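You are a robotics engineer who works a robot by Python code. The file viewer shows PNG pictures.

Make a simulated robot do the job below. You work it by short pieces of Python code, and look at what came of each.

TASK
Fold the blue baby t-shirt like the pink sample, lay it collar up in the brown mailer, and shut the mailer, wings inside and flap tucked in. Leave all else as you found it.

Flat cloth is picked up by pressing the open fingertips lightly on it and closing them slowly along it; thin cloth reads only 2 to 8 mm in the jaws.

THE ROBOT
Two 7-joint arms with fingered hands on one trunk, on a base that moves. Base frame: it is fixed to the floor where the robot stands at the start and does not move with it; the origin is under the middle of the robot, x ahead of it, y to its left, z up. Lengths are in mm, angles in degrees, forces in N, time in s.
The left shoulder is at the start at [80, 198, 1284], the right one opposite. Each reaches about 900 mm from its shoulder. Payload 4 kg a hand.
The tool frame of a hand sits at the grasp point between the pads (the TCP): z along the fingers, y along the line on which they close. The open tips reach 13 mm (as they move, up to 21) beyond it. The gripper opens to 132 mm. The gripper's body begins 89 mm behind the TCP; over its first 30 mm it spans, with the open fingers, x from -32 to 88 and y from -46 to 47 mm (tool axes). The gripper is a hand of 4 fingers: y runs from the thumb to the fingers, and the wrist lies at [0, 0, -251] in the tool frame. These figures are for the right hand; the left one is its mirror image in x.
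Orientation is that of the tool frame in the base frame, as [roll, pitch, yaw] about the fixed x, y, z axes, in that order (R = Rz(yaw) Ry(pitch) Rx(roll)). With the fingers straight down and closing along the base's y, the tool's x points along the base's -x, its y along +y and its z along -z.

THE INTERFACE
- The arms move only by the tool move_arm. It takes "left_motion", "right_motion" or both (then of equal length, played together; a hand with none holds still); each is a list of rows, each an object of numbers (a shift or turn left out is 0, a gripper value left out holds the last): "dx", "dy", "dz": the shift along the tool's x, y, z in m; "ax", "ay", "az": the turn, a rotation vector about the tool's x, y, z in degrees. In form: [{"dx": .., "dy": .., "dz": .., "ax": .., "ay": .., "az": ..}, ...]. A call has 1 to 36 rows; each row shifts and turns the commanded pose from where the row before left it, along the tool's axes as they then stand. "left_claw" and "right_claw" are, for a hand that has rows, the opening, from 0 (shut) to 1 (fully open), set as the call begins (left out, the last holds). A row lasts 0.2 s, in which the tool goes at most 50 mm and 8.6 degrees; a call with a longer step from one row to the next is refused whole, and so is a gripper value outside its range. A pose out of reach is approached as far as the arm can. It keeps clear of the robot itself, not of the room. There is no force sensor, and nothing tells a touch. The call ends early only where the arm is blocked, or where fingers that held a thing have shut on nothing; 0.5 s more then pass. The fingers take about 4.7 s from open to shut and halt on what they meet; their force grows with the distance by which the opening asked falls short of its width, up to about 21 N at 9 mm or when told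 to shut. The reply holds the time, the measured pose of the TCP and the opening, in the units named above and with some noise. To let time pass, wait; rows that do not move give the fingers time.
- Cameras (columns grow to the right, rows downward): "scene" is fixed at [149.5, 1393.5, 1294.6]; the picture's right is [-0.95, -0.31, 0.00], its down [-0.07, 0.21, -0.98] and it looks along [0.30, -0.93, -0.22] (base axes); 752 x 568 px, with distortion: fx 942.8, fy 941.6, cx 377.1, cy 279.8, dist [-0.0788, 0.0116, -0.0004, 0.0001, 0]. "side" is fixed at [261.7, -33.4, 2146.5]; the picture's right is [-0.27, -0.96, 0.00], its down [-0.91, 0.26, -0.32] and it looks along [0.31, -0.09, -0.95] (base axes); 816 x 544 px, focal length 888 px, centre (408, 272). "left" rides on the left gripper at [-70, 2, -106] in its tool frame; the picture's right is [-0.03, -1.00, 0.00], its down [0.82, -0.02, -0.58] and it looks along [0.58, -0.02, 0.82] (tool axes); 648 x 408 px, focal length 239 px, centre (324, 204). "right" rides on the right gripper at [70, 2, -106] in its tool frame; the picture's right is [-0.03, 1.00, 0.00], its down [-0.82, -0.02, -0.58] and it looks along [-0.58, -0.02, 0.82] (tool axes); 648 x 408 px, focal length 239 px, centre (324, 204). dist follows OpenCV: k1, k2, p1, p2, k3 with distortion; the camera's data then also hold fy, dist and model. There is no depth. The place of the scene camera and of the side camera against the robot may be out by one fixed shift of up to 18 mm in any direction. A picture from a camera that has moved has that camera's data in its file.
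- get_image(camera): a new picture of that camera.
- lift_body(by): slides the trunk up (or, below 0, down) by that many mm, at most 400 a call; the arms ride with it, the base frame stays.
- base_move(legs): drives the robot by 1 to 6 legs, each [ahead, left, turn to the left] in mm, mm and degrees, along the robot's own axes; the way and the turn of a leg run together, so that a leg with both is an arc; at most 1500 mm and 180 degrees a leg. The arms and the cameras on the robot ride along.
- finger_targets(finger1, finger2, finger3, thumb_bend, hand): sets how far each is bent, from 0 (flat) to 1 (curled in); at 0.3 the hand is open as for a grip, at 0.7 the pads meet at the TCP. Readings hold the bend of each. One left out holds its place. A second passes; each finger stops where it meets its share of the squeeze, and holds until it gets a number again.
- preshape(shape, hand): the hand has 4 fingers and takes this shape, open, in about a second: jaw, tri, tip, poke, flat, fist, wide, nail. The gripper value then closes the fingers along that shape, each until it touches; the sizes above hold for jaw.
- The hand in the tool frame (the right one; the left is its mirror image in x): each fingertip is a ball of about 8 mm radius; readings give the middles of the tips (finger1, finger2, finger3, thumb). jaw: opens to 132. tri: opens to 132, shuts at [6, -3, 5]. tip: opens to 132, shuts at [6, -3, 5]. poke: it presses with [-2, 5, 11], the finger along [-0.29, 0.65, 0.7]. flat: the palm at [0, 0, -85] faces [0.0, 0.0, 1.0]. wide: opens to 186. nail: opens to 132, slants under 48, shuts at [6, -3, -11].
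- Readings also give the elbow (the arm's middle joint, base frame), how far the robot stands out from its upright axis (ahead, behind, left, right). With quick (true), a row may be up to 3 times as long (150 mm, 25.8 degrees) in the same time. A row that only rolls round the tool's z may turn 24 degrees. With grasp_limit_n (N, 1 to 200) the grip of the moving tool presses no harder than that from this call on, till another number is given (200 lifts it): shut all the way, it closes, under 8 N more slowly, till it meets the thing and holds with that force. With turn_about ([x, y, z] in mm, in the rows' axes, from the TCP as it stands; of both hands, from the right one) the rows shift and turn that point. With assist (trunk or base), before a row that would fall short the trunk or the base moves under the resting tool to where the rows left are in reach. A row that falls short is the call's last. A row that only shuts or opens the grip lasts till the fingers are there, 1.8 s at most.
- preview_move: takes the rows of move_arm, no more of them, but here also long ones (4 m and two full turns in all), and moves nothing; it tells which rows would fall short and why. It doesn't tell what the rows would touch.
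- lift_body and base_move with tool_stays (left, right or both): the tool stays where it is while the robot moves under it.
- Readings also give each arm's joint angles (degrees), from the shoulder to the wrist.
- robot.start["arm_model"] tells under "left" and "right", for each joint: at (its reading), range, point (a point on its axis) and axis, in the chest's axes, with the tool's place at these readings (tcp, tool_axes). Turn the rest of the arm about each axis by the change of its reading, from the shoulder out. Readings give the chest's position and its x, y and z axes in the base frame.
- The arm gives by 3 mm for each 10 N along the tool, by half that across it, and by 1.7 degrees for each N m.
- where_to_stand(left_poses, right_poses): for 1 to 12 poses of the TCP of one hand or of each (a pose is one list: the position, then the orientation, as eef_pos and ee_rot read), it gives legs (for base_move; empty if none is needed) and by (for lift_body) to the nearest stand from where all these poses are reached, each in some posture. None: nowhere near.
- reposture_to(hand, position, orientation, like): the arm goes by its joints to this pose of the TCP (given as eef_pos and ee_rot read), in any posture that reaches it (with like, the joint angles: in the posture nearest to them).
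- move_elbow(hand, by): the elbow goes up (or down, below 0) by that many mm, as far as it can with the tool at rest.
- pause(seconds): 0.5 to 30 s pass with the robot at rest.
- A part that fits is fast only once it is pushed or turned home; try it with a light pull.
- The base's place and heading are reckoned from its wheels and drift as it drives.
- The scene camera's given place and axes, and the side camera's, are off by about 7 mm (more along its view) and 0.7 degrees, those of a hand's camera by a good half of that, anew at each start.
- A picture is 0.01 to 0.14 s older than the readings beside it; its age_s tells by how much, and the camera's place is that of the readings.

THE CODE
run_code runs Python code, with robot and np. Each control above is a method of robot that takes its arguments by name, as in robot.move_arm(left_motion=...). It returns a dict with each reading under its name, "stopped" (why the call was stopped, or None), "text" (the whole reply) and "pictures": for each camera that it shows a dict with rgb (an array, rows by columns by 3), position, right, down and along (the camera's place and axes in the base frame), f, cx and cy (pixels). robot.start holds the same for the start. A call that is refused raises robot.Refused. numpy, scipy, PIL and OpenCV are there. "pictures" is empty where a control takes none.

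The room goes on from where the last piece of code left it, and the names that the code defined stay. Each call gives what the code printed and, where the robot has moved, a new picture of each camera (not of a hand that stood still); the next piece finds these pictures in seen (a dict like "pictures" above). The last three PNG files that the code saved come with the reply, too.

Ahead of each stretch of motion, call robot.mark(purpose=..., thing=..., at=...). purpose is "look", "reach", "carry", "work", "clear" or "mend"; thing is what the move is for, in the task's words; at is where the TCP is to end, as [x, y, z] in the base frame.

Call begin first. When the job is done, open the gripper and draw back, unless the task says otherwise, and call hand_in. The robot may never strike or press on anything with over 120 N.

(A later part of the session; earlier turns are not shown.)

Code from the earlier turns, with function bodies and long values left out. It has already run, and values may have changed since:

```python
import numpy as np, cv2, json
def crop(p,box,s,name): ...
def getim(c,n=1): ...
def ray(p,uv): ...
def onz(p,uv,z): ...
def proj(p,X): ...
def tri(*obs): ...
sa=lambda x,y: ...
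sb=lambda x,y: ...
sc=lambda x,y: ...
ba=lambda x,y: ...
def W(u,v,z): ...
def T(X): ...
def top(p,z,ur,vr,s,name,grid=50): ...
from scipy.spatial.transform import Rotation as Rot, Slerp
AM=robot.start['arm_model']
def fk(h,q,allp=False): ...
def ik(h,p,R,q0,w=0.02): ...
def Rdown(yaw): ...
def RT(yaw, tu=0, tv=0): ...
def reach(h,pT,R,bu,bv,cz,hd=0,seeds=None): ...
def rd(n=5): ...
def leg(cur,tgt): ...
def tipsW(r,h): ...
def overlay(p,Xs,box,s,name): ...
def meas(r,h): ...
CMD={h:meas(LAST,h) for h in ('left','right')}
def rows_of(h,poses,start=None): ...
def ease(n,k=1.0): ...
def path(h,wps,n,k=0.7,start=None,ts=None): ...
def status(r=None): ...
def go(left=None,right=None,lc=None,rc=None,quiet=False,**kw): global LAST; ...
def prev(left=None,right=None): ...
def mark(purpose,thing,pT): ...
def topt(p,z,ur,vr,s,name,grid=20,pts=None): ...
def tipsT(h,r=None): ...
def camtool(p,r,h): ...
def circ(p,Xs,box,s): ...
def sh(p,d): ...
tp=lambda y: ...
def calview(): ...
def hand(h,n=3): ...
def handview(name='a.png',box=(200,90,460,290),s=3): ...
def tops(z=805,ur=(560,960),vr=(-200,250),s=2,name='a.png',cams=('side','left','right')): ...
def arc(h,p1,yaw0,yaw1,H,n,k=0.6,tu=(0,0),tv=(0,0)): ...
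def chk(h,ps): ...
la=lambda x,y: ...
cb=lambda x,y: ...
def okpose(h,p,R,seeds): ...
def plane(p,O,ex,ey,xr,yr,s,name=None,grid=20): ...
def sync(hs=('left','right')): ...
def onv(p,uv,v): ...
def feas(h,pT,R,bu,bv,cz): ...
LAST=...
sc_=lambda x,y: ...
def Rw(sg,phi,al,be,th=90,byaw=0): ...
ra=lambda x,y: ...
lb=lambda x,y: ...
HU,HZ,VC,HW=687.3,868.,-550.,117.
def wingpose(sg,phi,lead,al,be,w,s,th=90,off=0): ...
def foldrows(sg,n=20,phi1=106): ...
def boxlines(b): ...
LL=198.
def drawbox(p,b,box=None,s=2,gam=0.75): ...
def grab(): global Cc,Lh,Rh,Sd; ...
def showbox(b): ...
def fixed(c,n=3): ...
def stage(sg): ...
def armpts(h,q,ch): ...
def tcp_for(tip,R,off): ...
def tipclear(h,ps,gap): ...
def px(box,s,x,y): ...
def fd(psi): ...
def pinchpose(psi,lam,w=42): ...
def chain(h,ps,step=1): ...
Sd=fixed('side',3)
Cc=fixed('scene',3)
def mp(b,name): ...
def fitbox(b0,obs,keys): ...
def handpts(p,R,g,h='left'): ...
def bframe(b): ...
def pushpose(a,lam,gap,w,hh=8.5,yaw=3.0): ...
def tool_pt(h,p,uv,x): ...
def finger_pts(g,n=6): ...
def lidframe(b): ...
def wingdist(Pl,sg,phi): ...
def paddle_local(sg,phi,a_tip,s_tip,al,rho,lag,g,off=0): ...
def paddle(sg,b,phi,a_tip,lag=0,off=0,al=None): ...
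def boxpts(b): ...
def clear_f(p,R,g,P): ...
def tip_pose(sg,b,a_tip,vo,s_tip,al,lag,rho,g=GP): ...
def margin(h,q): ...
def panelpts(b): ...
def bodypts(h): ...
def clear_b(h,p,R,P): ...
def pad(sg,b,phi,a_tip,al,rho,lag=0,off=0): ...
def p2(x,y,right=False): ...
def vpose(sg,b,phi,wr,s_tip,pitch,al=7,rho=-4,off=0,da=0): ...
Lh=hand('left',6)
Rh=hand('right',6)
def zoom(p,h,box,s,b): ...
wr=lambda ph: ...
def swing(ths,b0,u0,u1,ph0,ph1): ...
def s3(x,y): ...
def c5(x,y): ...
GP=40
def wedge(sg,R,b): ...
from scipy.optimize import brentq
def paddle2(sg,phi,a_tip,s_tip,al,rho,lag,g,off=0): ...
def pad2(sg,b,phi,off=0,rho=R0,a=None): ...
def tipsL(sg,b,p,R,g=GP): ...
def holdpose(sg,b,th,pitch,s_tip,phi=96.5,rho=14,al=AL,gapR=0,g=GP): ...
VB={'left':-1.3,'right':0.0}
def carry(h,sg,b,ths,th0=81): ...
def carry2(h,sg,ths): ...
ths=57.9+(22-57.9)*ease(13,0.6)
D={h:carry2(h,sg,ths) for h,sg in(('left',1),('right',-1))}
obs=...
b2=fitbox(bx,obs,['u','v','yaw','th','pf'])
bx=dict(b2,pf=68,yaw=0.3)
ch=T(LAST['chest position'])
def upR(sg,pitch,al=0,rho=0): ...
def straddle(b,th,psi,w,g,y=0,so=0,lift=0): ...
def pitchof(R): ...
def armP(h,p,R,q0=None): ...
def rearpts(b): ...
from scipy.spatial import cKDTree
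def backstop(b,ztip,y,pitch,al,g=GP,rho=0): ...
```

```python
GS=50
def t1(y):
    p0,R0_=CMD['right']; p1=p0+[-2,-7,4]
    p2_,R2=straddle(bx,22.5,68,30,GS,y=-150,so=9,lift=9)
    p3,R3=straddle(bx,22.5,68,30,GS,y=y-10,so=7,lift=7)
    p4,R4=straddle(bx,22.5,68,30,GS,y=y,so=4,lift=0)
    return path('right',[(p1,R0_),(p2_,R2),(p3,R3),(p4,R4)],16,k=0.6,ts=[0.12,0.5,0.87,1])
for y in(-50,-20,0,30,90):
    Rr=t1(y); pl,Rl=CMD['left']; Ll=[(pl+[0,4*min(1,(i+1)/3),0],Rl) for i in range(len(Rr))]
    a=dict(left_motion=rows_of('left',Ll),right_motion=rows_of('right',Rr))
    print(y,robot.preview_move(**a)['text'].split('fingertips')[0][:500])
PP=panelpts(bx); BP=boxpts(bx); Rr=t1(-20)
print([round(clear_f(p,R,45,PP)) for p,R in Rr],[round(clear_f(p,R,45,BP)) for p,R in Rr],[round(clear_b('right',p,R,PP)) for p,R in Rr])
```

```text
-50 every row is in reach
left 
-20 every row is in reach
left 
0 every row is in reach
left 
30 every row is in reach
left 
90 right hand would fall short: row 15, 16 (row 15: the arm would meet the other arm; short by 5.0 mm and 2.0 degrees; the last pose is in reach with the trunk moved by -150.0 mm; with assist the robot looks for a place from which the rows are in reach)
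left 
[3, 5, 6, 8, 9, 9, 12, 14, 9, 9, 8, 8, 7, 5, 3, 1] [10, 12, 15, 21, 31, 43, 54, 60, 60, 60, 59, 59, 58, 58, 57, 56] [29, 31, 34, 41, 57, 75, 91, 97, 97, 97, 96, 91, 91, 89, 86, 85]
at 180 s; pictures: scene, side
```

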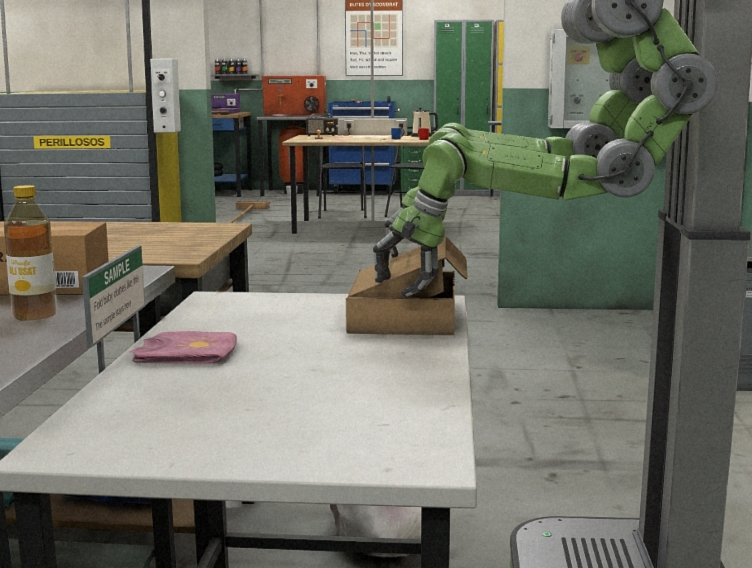

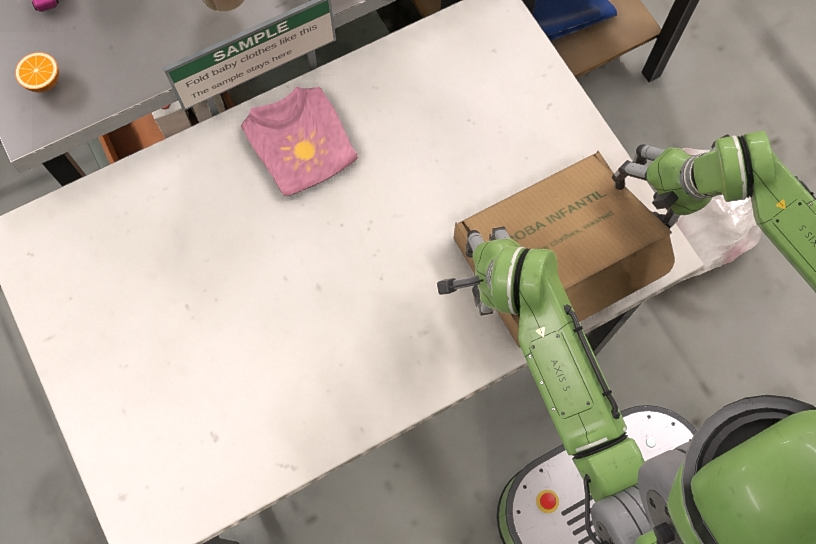

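```python
YR=-5
Rr=t1(YR); pl,Rl=CMD['left']; Ll=[(pl+[0,4*min(1,(i+1)/3),0],Rl) for i in range(len(Rr))]
chk('right',Rr)
mark('reach','flap of the mailer',Rr[-1][0])
r=go(Ll,Rr,rc=GS/132)
grab(); showbox(bx); crop(Cc,(400,215,480,295),10,'c.png')
```

```text
right 16 max step 38.9 max turn 4.0
NOTE ["left joints allow a turn about the tool's z of: [10.0, -340.0]", "right joints allow a turn about the tool's z of: [190.0, -170.0]"]
left at [ 561.  -408.3  904.2] err [-0.7  0.9  0.9] rot err [-0.4 -0.1 -0.1] gap 39.9 bend [0.58, 0.58, 0.58, 0.58] q [-4.4, -36.9, 57.3, 78.2, 30.9, -90.9, -166.1]
   tips [[-17.4, 27.7, 6.6], [17.7, 28.2, 5.8], [18.5, -28.5, 5.2], [-17.1, -28.1, 5.4]]
right at [ 475.5 -551.3  942. ] err [-0.4  0.9  1.4] rot err [-0.1 -0.3 -0.1] gap 50.2 bend [0.55, 0.55, 0.55, 0.55] q [-36.8, -32.8, 69.8, 67.2, 133.5, 122.1, -6.2]
   tips [[17.4, 33.1, 5.8], [-17.7, 33.3, 5.0], [-18.3, -32.3, 4.6], [18.0, -33.0, 4.9]]
stopped: None clock 184.0 chest [  89.8 -560.7 1405.3]
at 184 s; pictures: scene, right, left, side, a.png, b.png, c.png
```

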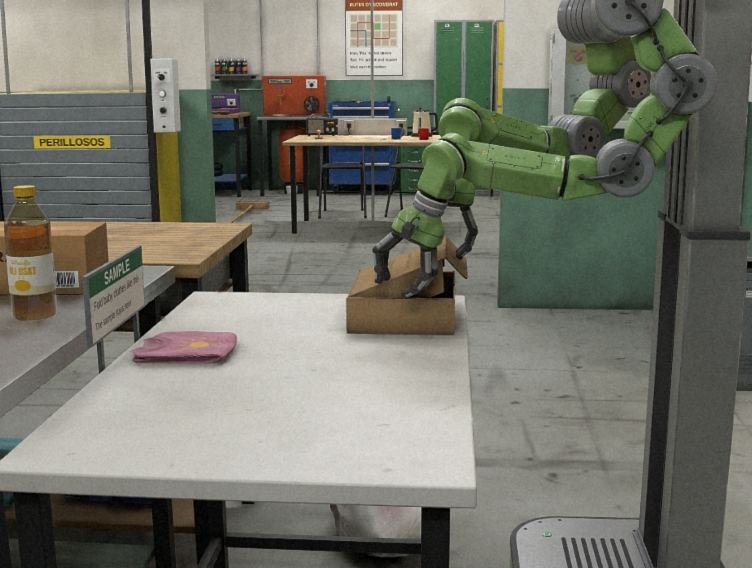

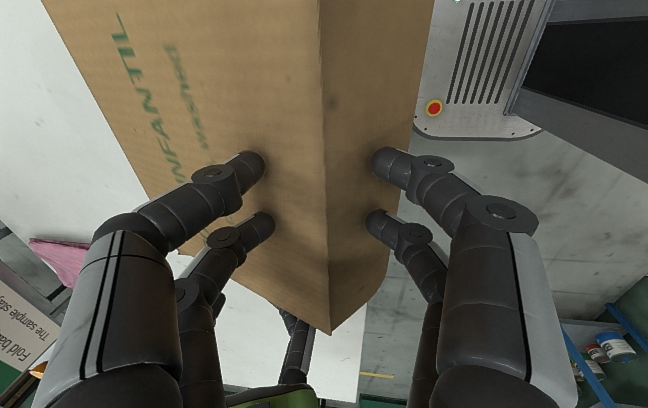

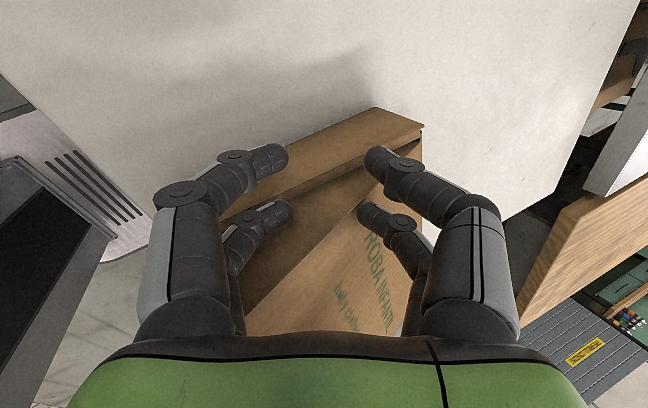

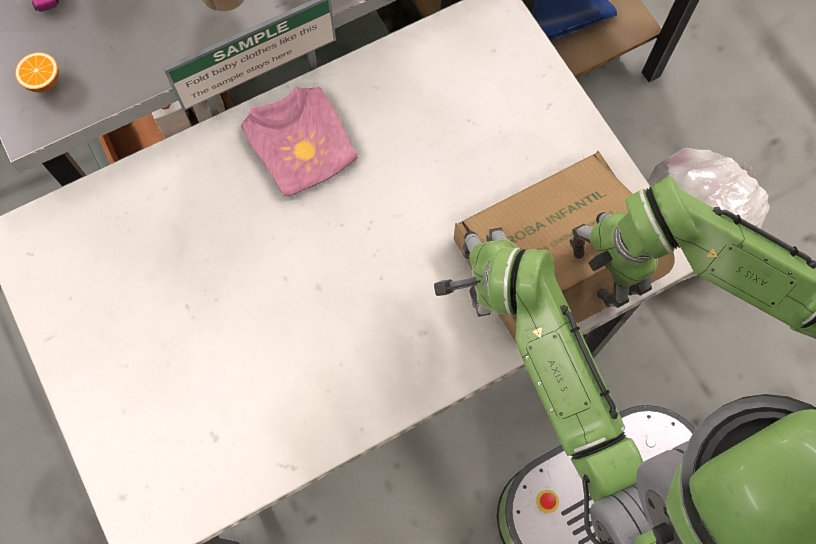

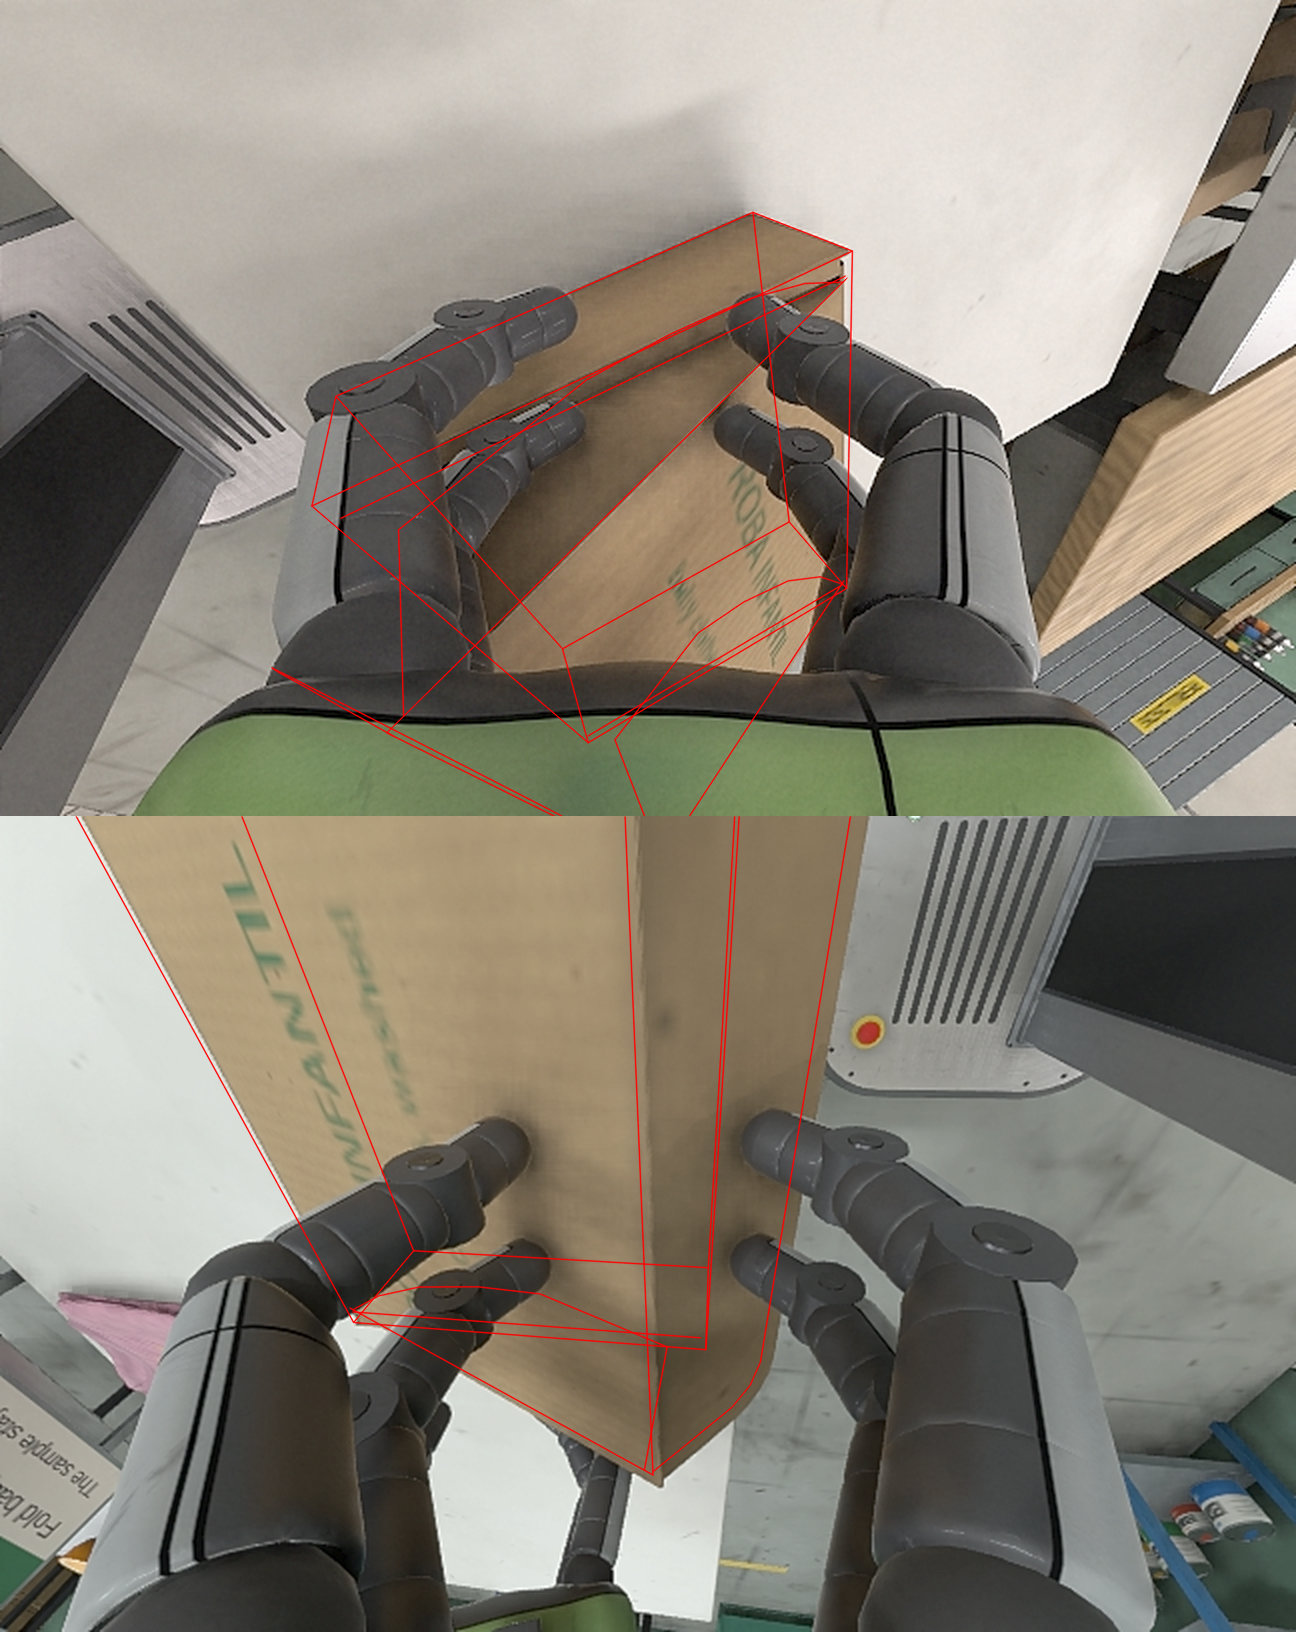

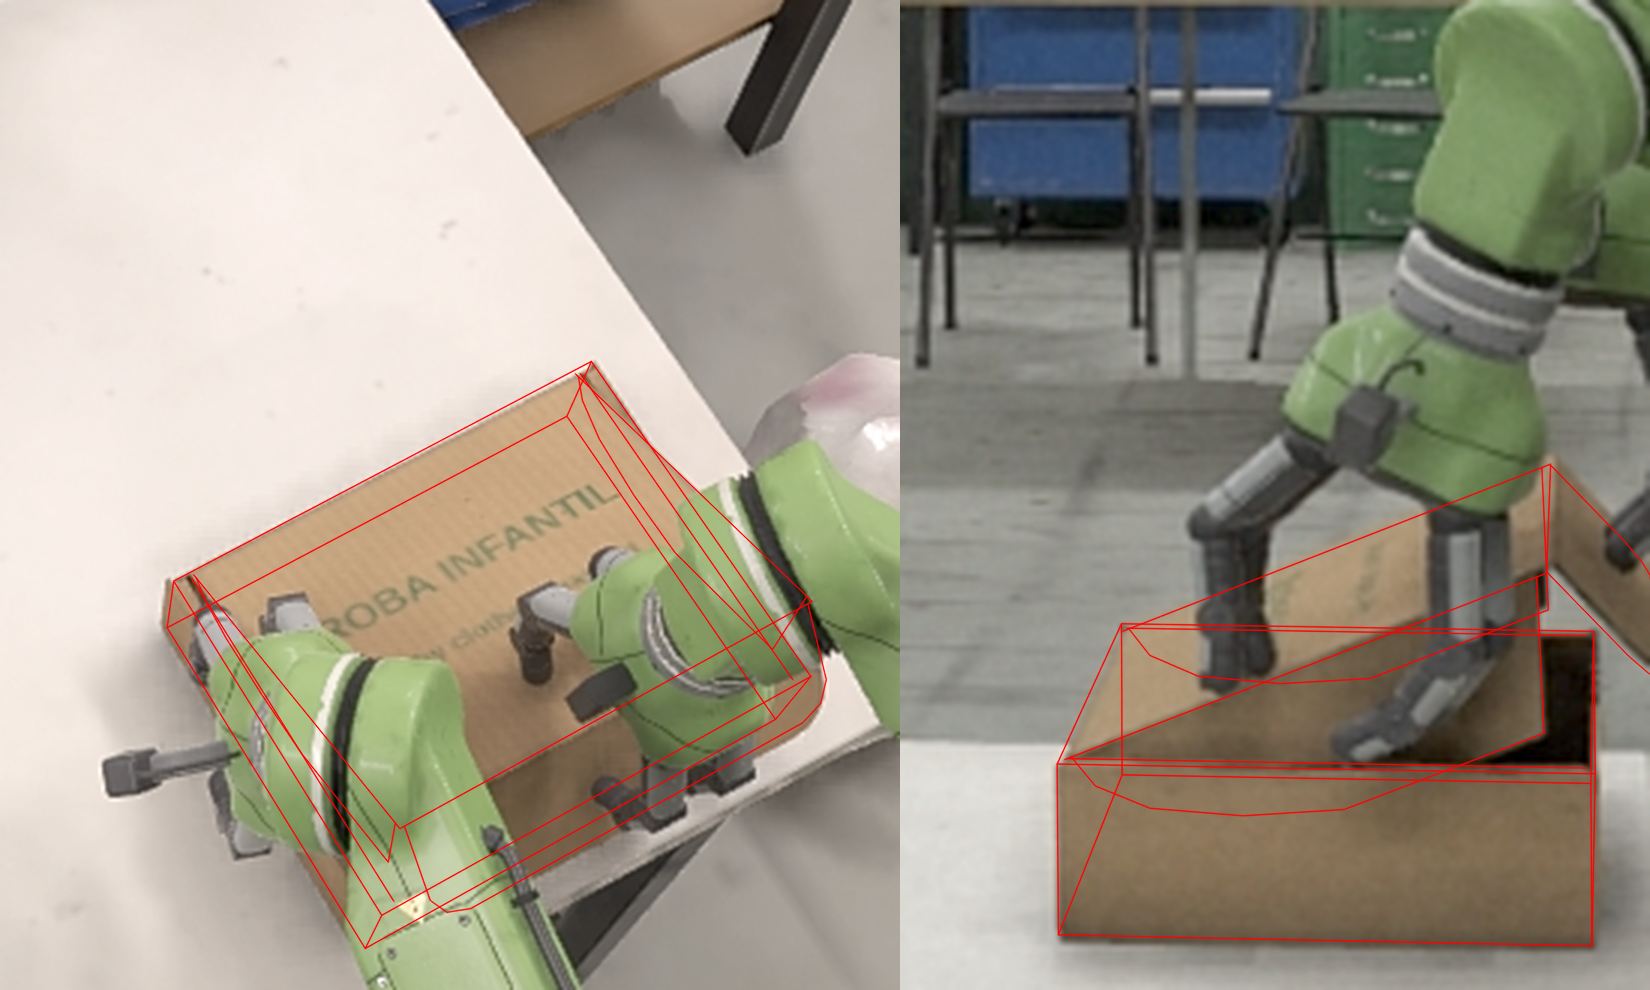

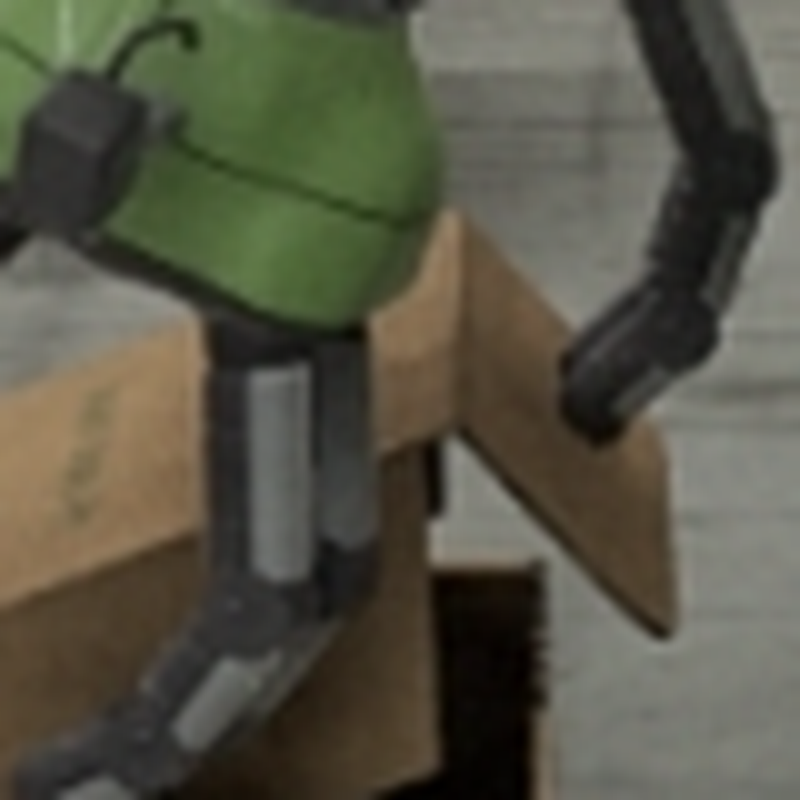

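```python
bx['u']=656.6
pB,RBk,info=backstop(bx,851,YR+4,9,0); print(pB,info)
p0,R0_=CMD['left']; Rm=Slerp([0,1],Rot.from_matrix([R0_,RBk]))
wps=[(p0+[3,9,6],R0_),(np.array([655,-418,920]),Rm(0.45).as_matrix()),(pB+[17,32,30],Rm(0.95).as_matrix()),(pB+[9,2,3],RBk),(pB+[-0.5,0,0],RBk)]
Ll=path('left',wps,16,k=0.6,ts=[0.09,0.37,0.7,0.9,1])
PP=np.vstack([panelpts(bx),rearpts(bx)[::7]]); BP=boxpts(bx)
print([round(clear_f(p,R,GP,PP)) for p,R in Ll],[round(clear_f(p,R,GP,BP)) for p,R in Ll],[round(clear_b('left',p,R,PP)) for p,R in Ll]); chk('left',Ll)
t=prev(Ll,None)
if 'every row is in reach' in t:
    mark('reach','back wall of the mailer',Ll[-1][0])
    r=go(Ll,None)
    grab(); showbox(bx); crop(Cc,(320,215,480,345),7,'c.png')
```

```text
[ 714.9 -547.1  860.3] (np.float64(1.3), array([ 0.9, -0. ,  0.5]))
[4, 8, 11, 7, 4, 12, 21, 26, 30, 32, 28, 20, 12, 8, 3, 0] [13, 17, 20, 23, 27, 30, 32, 26, 30, 31, 27, 19, 12, 7, 3, -1] [33, 38, 42, 52, 67, 84, 95, 102, 104, 103, 97, 86, 77, 73, 70, 68]
left 16 max step 37.9 max turn 2.7
preview: every row is in reach
left fingertips at the last pose, as now bent (base frame): [[791.0, -356.0, 851.0], [799.0, -391.0, 851.0], [853.0, -378.0, 861.0], [844.0, -343.0, 861.0]]
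NOTE ["left joints allow a turn about the tool's z of: [40.0, -160.0]"]
left at [ 714.4 -546.9  861.5] err [0.1 0.1 1.2] rot err [ 0.  -0.2  0.1] gap 39.6 bend [0.58, 0.58, 0.58, 0.58] q [-20.2, 28.9, 27.8, 23.9, 21.4, -85.3, -134.0]
   tips [[-17.4, 27.7, 6.6], [17.7, 28.2, 5.8], [18.6, -27.1, 4.6], [-17.1, -28.1, 5.4]]
right at [ 474.9 -551.8  941.9] err [-1.   0.4  1.3] rot err [-0.1  0.1 -0.2] gap 50.2 bend [0.55, 0.55, 0.55, 0.55] q [-36.9, -32.9, 70.1, 67.1, 133.4, 122.7, -6.4]
   tips [[17.4, 33.1, 5.8], [-17.7, 33.3, 5.0], [-18.3, -32.3, 4.6], [18.0, -33.0, 4.9]]
stopped: None clock 187.9 chest [  91.5 -561.3 1405.3]
at 188 s; pictures: scene, left, side, a.png, b.png, c.png
```

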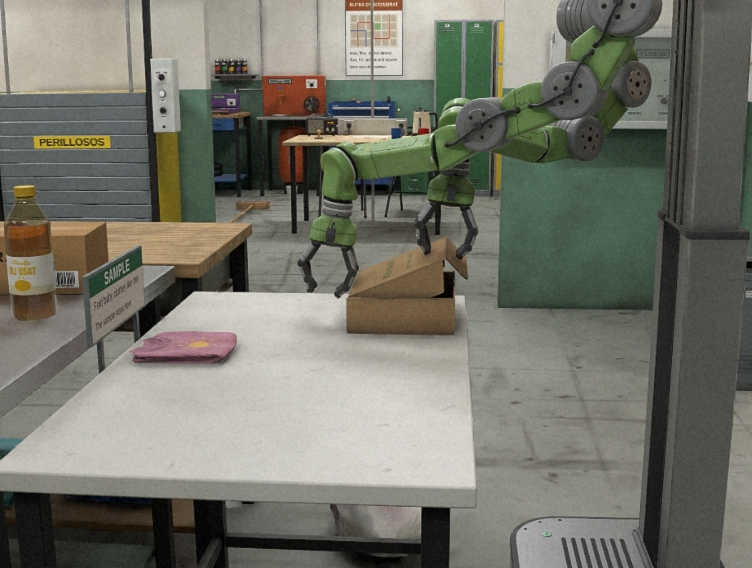

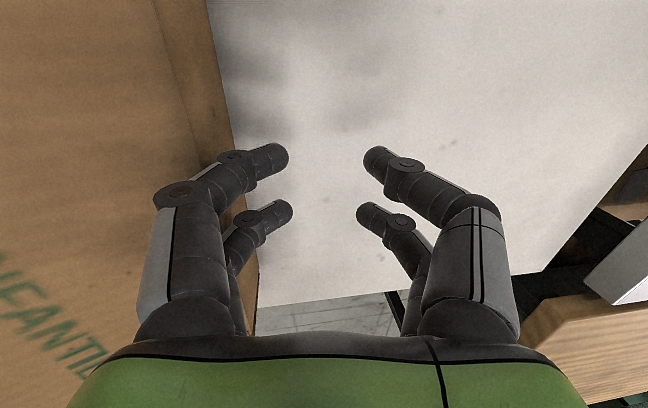

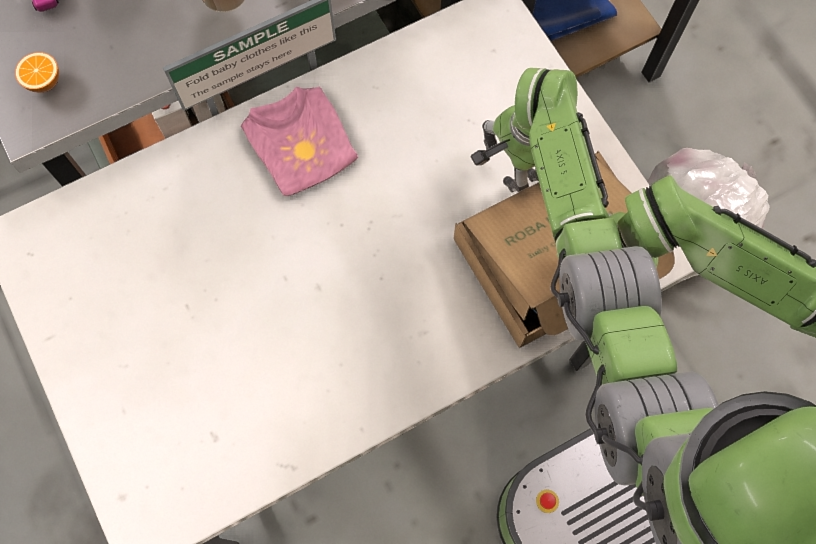

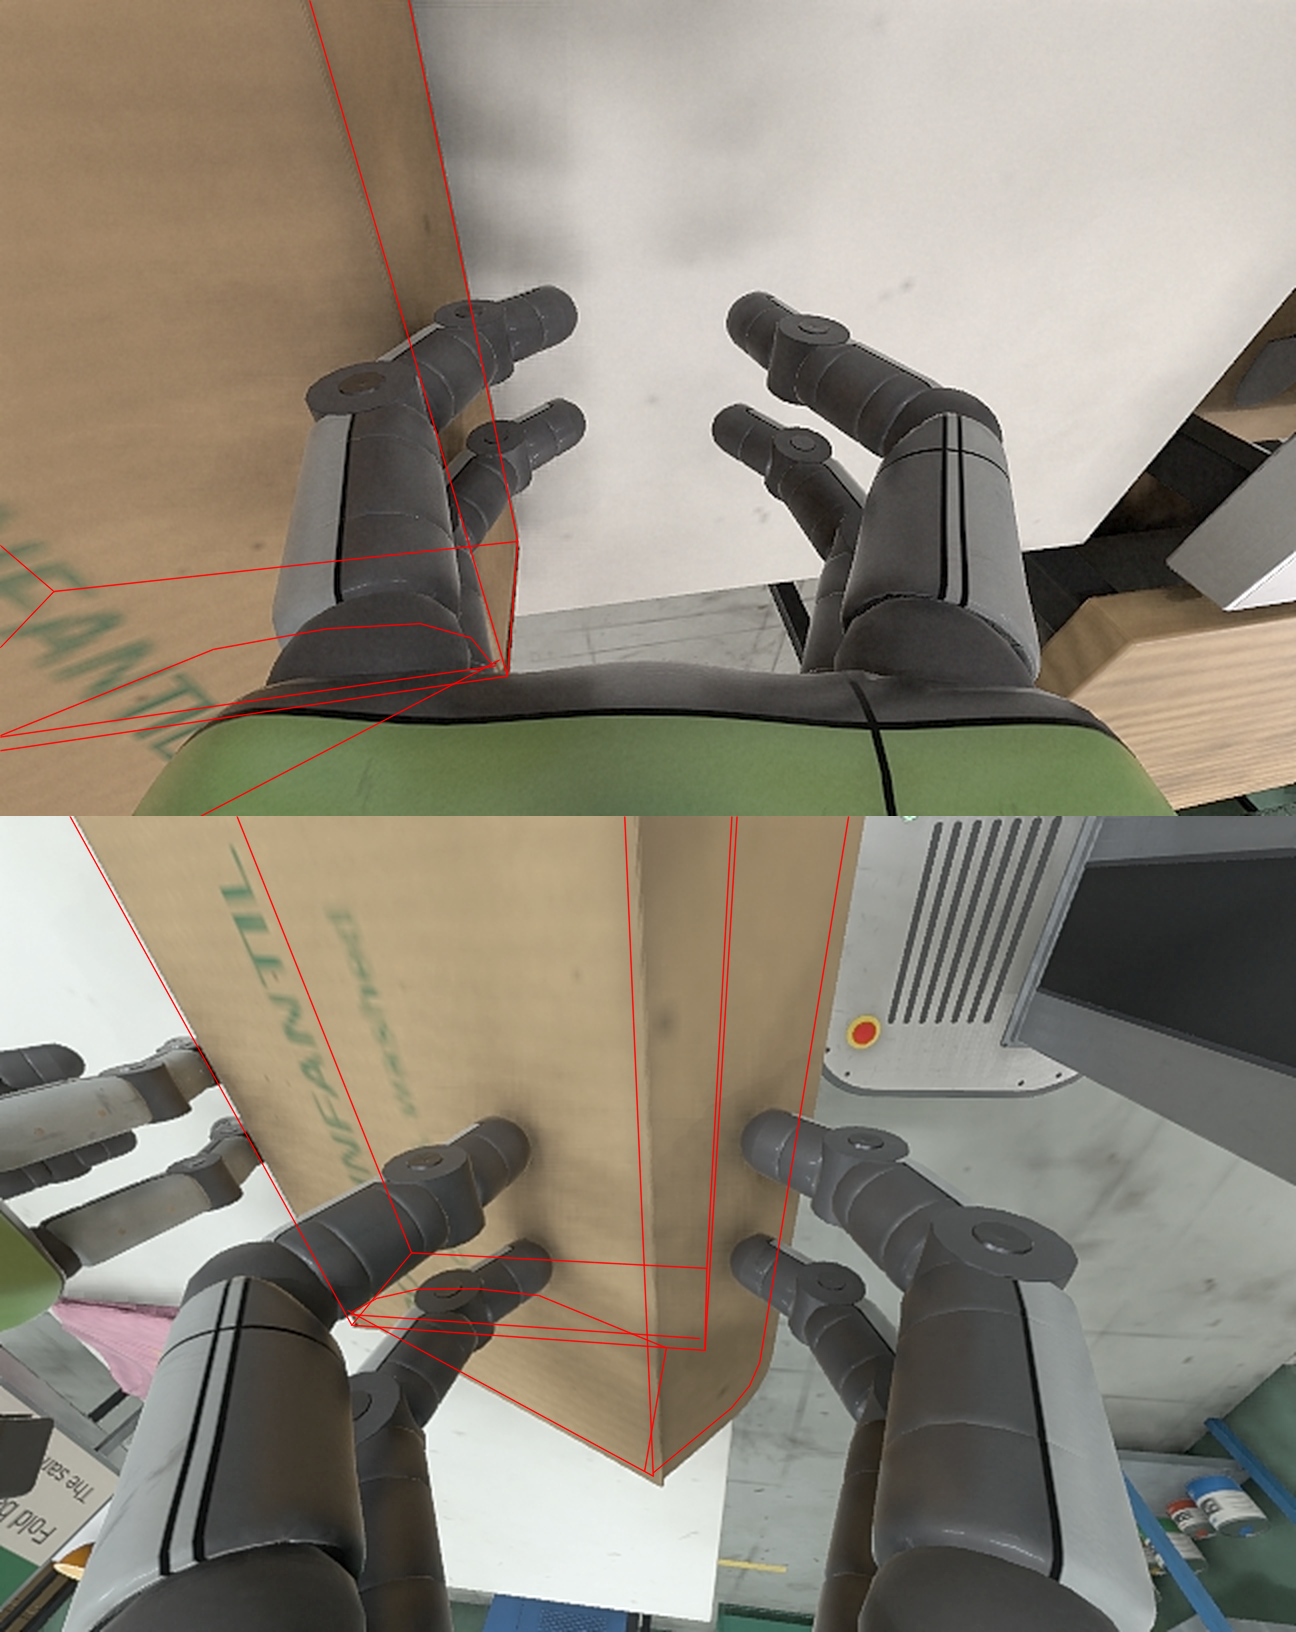

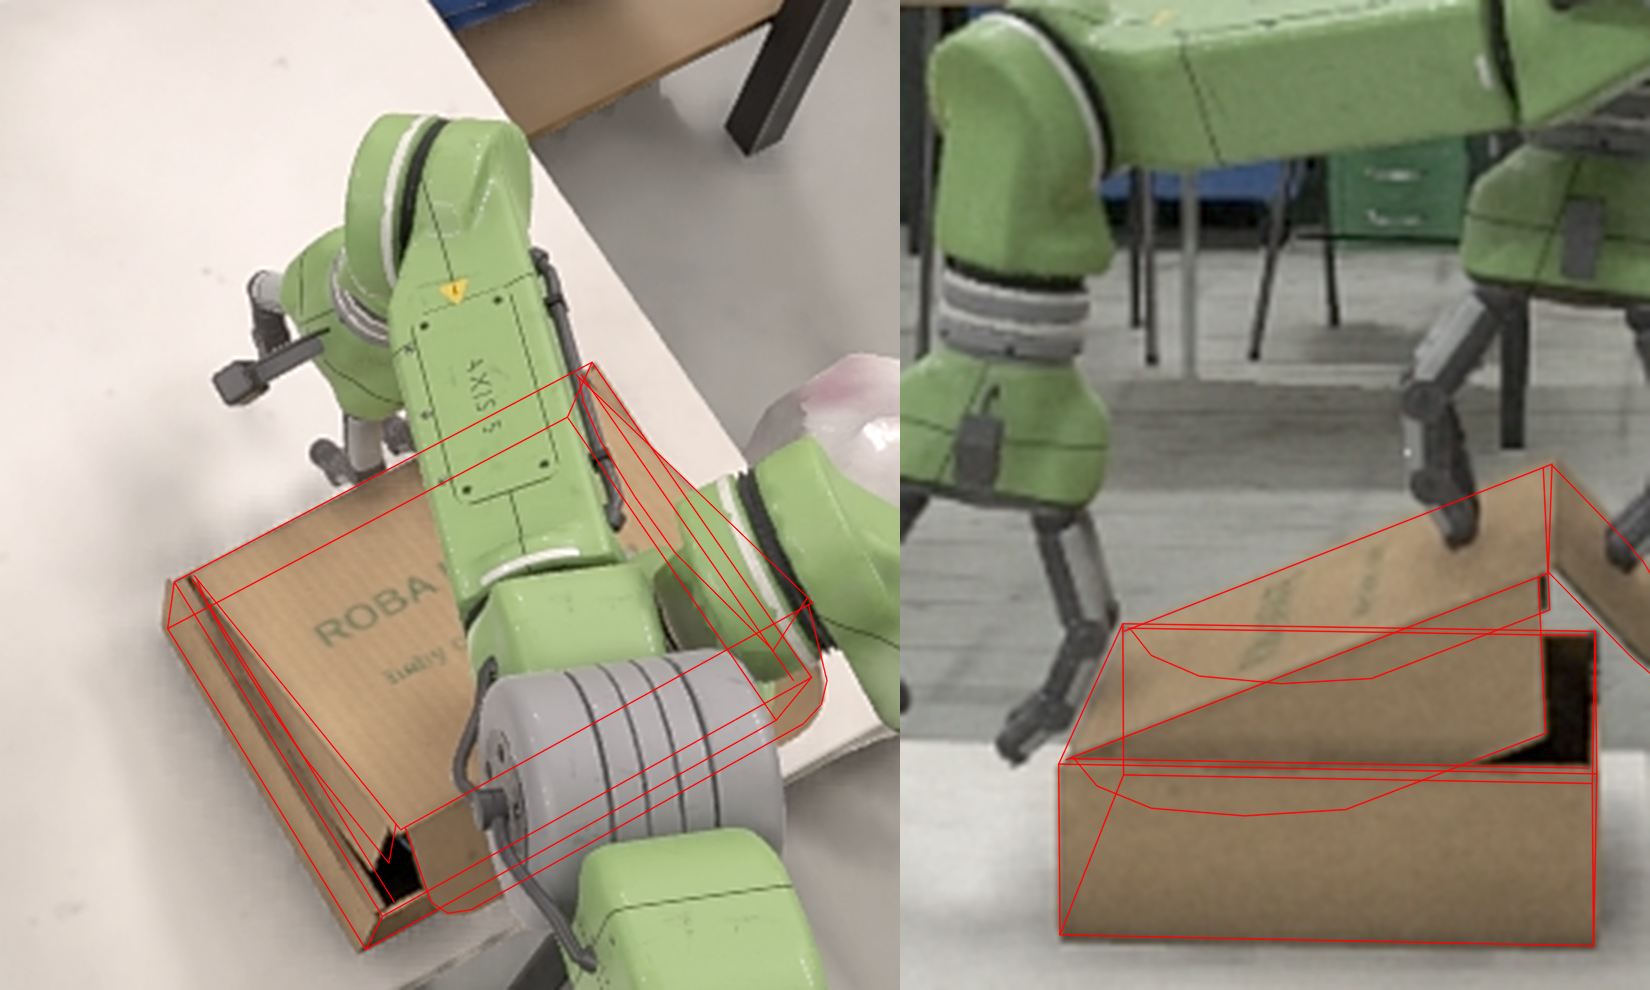

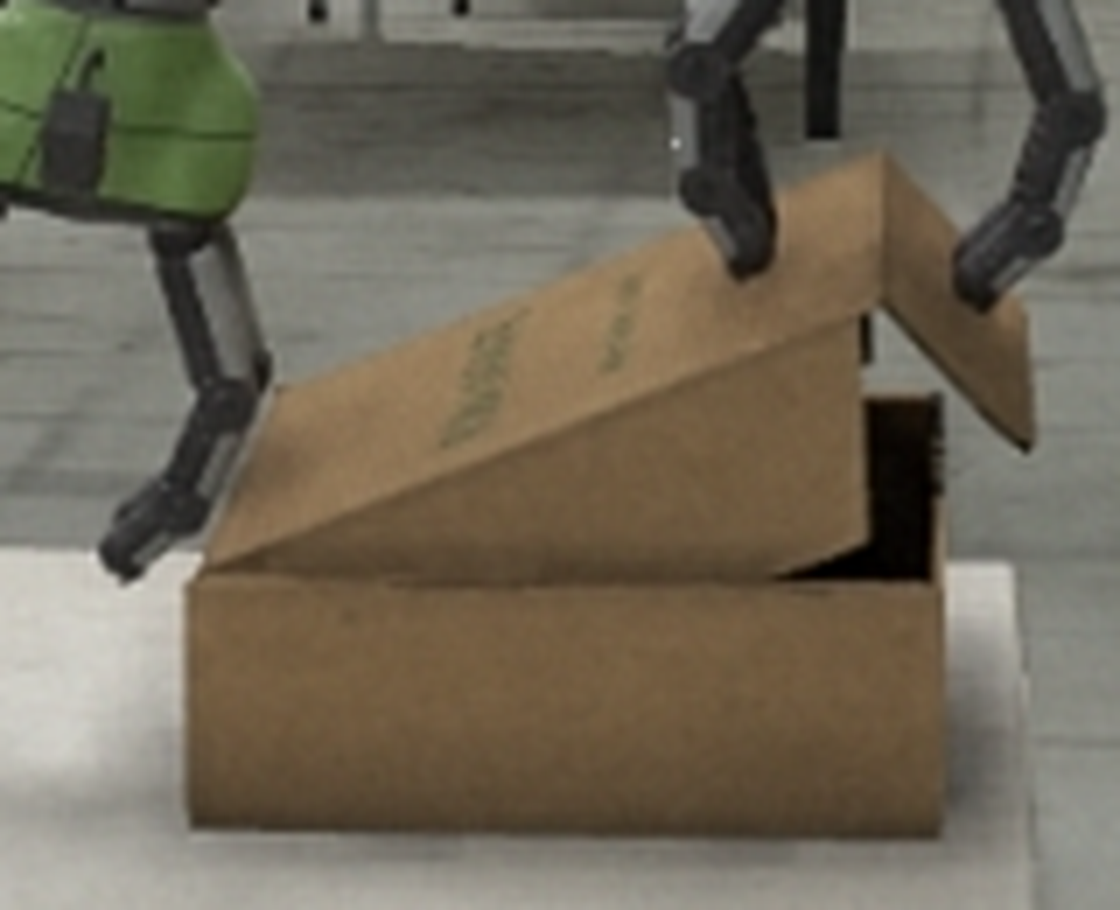

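```python
def push_pose(t):
    psi=68+(105-68)*max(0,(t-0.12)/0.88); so=4*max(0,1-t/0.12); du=4.5*max(0,(t-0.12)/0.88)
    return straddle(dict(bx,u=656.6+du),22.5,psi,30,GS,y=YR,so=so,lift=-0.8*t)
Rr=[push_pose(t) for t in ease(10,0.6)]
low=[straddle(dict(bx,u=661),th,105,30,GS,y=YR,lift=-0.8) for th in np.linspace(21,13,5)]
chk('right',Rr); t=prev(None,Rr+low)
if 'every row is in reach' in t:
    mark('work','flap of the mailer',Rr[-1][0])
    r=go(None,Rr)
    bx.update(u=659,pf=102)
    grab(); showbox(bx); crop(Cc,(320,215,480,345),7,'c.png')
```

```text
right 10 max step 3.0 max turn 1.4
preview: right hand would fall short: row 11, 12, 13, 14, 15 (row 11: the arm would meet the other arm; short by 4.0 mm and 1.0 degrees; another posture of the arm reaches the last pose; with assist the robot looks for a place from which the rows are in reach)
right fingertips at the last pose, as now bent (base frame): [[578.0, -448.0, 882.0], [570.0, -413.0, 883.0], [628.0, -399.0, 910.0], [637.0, -434.0, 910.0]]
at 188 s; pictures: scene, side
```

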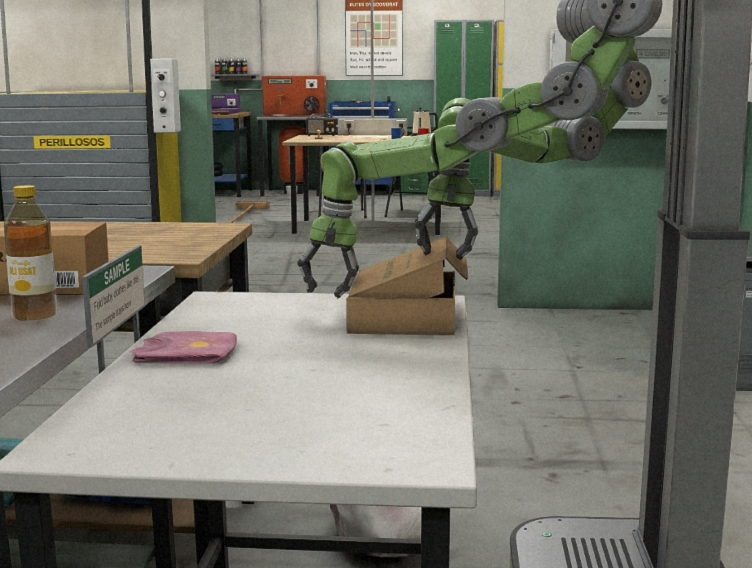

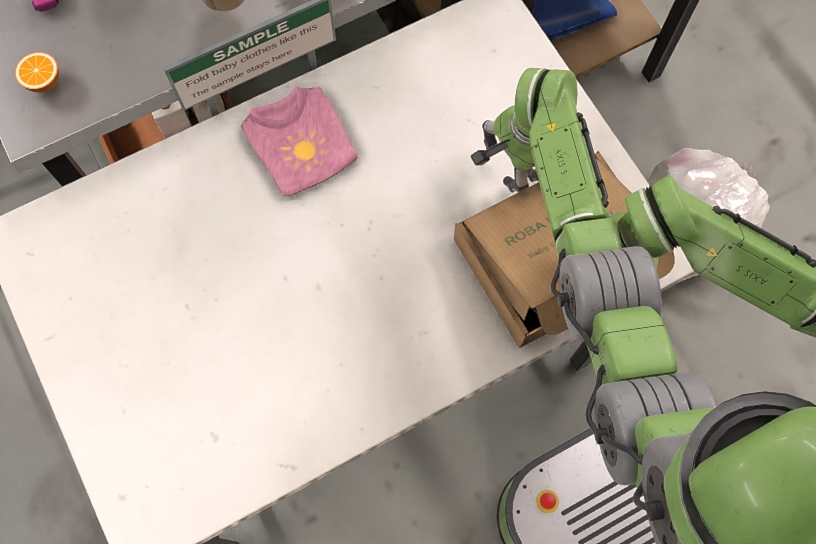

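```python
def straddle2(b,th,psi,w,g,y=0,so=0,lift=0,al=0):
    f=np.radians(psi); r=9.4+so; Ns=LL+w*np.cos(f)+r*np.sin(f); Nn=-w*np.sin(f)+r*np.cos(f)
    O_,M_=lidframe(dict(b,th=th)); N=O_+M_@np.array([Nn,y,Ns]); nf=M_@np.array([np.cos(f),0,np.sin(f)])
    def mk(pit):
        R=Rot.from_rotvec(-nf*np.radians(al)).as_matrix()@Rot.from_euler('z',b['yaw'],degrees=True).as_matrix()@upR(-1,pit); return N-R@np.array([0,g/2+8,5]),R
    def e(pit):
        p,R=mk(pit); return min((M_.T@(p+R@np.array([x,-g/2-8,5])-O_))[0] for x in(-18,18))-9.4-lift
    return mk(brentq(e,-20,60))
def alltips(b,p,R,g):
    return [np.round([b['u']-q[0],q[1]-b['v'],q[2]-HZ],1) for q in [p+R@np.array([x,y*(g/2+8),5]) for y in(1,-1) for x in(-18,18)]]
def seq(al):
    def push_pose(t):
        k=max(0,(t-0.15)/0.85)
        return straddle2(dict(bx,u=656.6+4.5*k),22.5,68+37*k,29,GS,y=YR,so=4*max(0,1-t/0.15),lift=-0.8*t,al=al*min(1,t/0.4))
    Rr=[push_pose(t) for t in ease(11,0.5)]
    low=[straddle2(dict(bx,u=661),th,105,29,GS,y=YR,lift=-0.8,al=al) for th in np.linspace(21,13,5)]
    return Rr,low
for al in(3,6,9):
    Rr,low=seq(al); p,R=low[-1]; print(al,'wrist',np.round(p-251*R[:,2]),round(pitchof(R),1),alltips(dict(bx,u=661),p,R,GS),np.round(armP('right',p,R)[0]))
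    print(robot.preview_move(right_motion=rows_of('right',Rr+low))['text'].split('fingertips')[0][:300])
```

```text
3 wrist [ 385. -566. 1130.] 24.3 [array([201.4,  11.9,  16.2]), array([201.2, -24. ,  14.3]), array([141.2,  10.9,  43.3]), array([141. , -25. ,  41.4])] [-42. -39.  58.  78. 139.  92.  15.]
every row is in reach
right 
6 wrist [ 380. -579. 1127.] 25.4 [array([201.4,  11.8,  17.1]), array([201.1, -24. ,  13.3]), array([141.8,   9.4,  45.3]), array([141.5, -26.4,  41.5])] [-40. -41.  57.  81. 142.  88.  17.]
every row is in reach
right 
9 wrist [ 375. -591. 1124.] 26.6 [array([201.5,  11.7,  18. ]), array([201.1, -23.8,  12.4]), array([142.4,   7.7,  47.3]), array([142.1, -27.8,  41.7])] [-39. -43.  56.  83. 146.  83.  18.]
every row is in reach
right
at 188 s; pictures: scene, side
```

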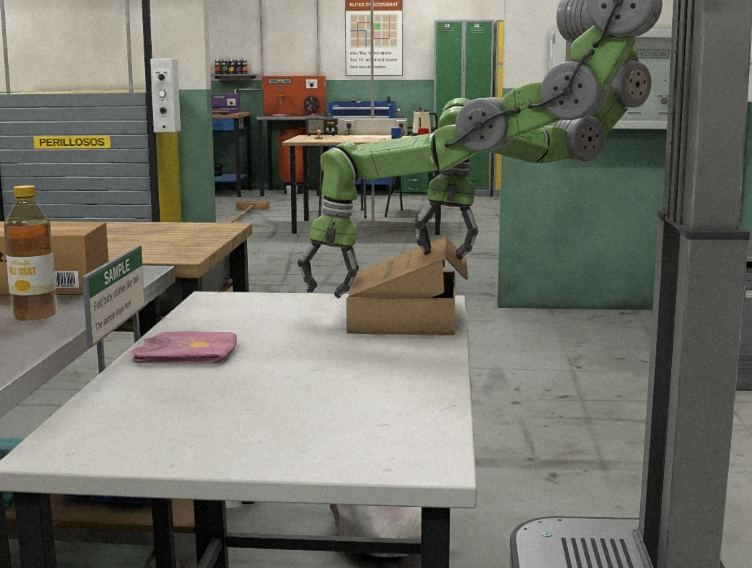

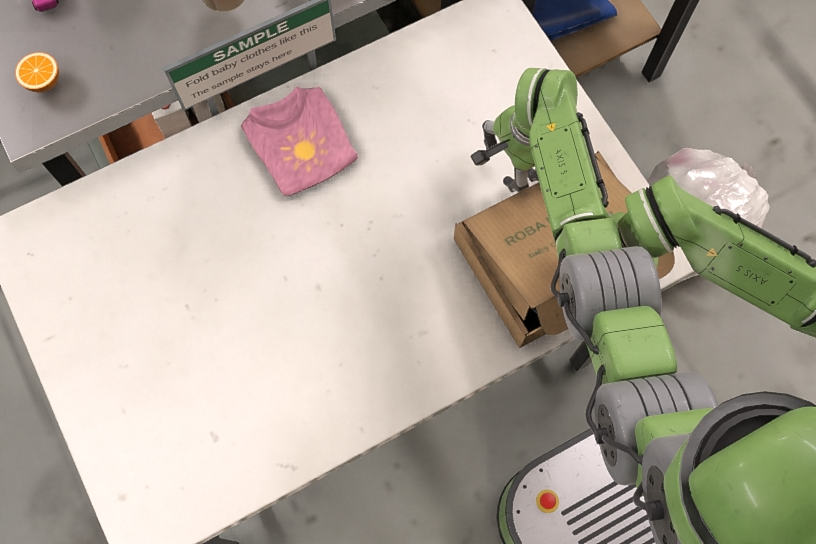

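```python
ALR=7
Rr,low=seq(ALR); chk('right',Rr)
mark('work','flap of the mailer',Rr[-1][0])
r=go(None,Rr)
bx.update(u=659,pf=102)
grab(); showbox(bx); crop(Cc,(320,215,480,345),7,'c.png')
```

```text
right 11 max step 2.7 max turn 2.8
NOTE ["right joints allow a turn about the tool's z of: [170.0, -180.0]"]
left at [ 715.  -546.7  861.9] err [0.6 0.3 1.6] rot err [ 0.  -0.2  0.1] gap 40.3 bend [0.58, 0.59, 0.58, 0.58] q [-20.2, 29.4, 27.4, 23.7, 21.4, -85.3, -134.1]
   tips [[-17.7, 26.9, 5.3], [17.8, 26.6, 4.8], [18.6, -27.1, 4.6], [-17.1, -28.1, 5.4]]
right at [ 492.5 -553.9  930.8] err [-2.9  0.4  0.6] rot err [-0.   0.1  0. ] gap 50.5 bend [0.54, 0.55, 0.55, 0.55] q [-34.8, -37.0, 61.9, 78.8, 143.1, 104.7, 3.3]
   tips [[17.9, 34.9, 6.3], [-17.7, 33.3, 5.0], [-18.3, -32.3, 4.6], [18.0, -33.0, 4.9]]
stopped: None clock 190.6 chest [  90.9 -561.4 1405.3]
at 191 s; pictures: scene, right, side, a.png, b.png, c.png
```

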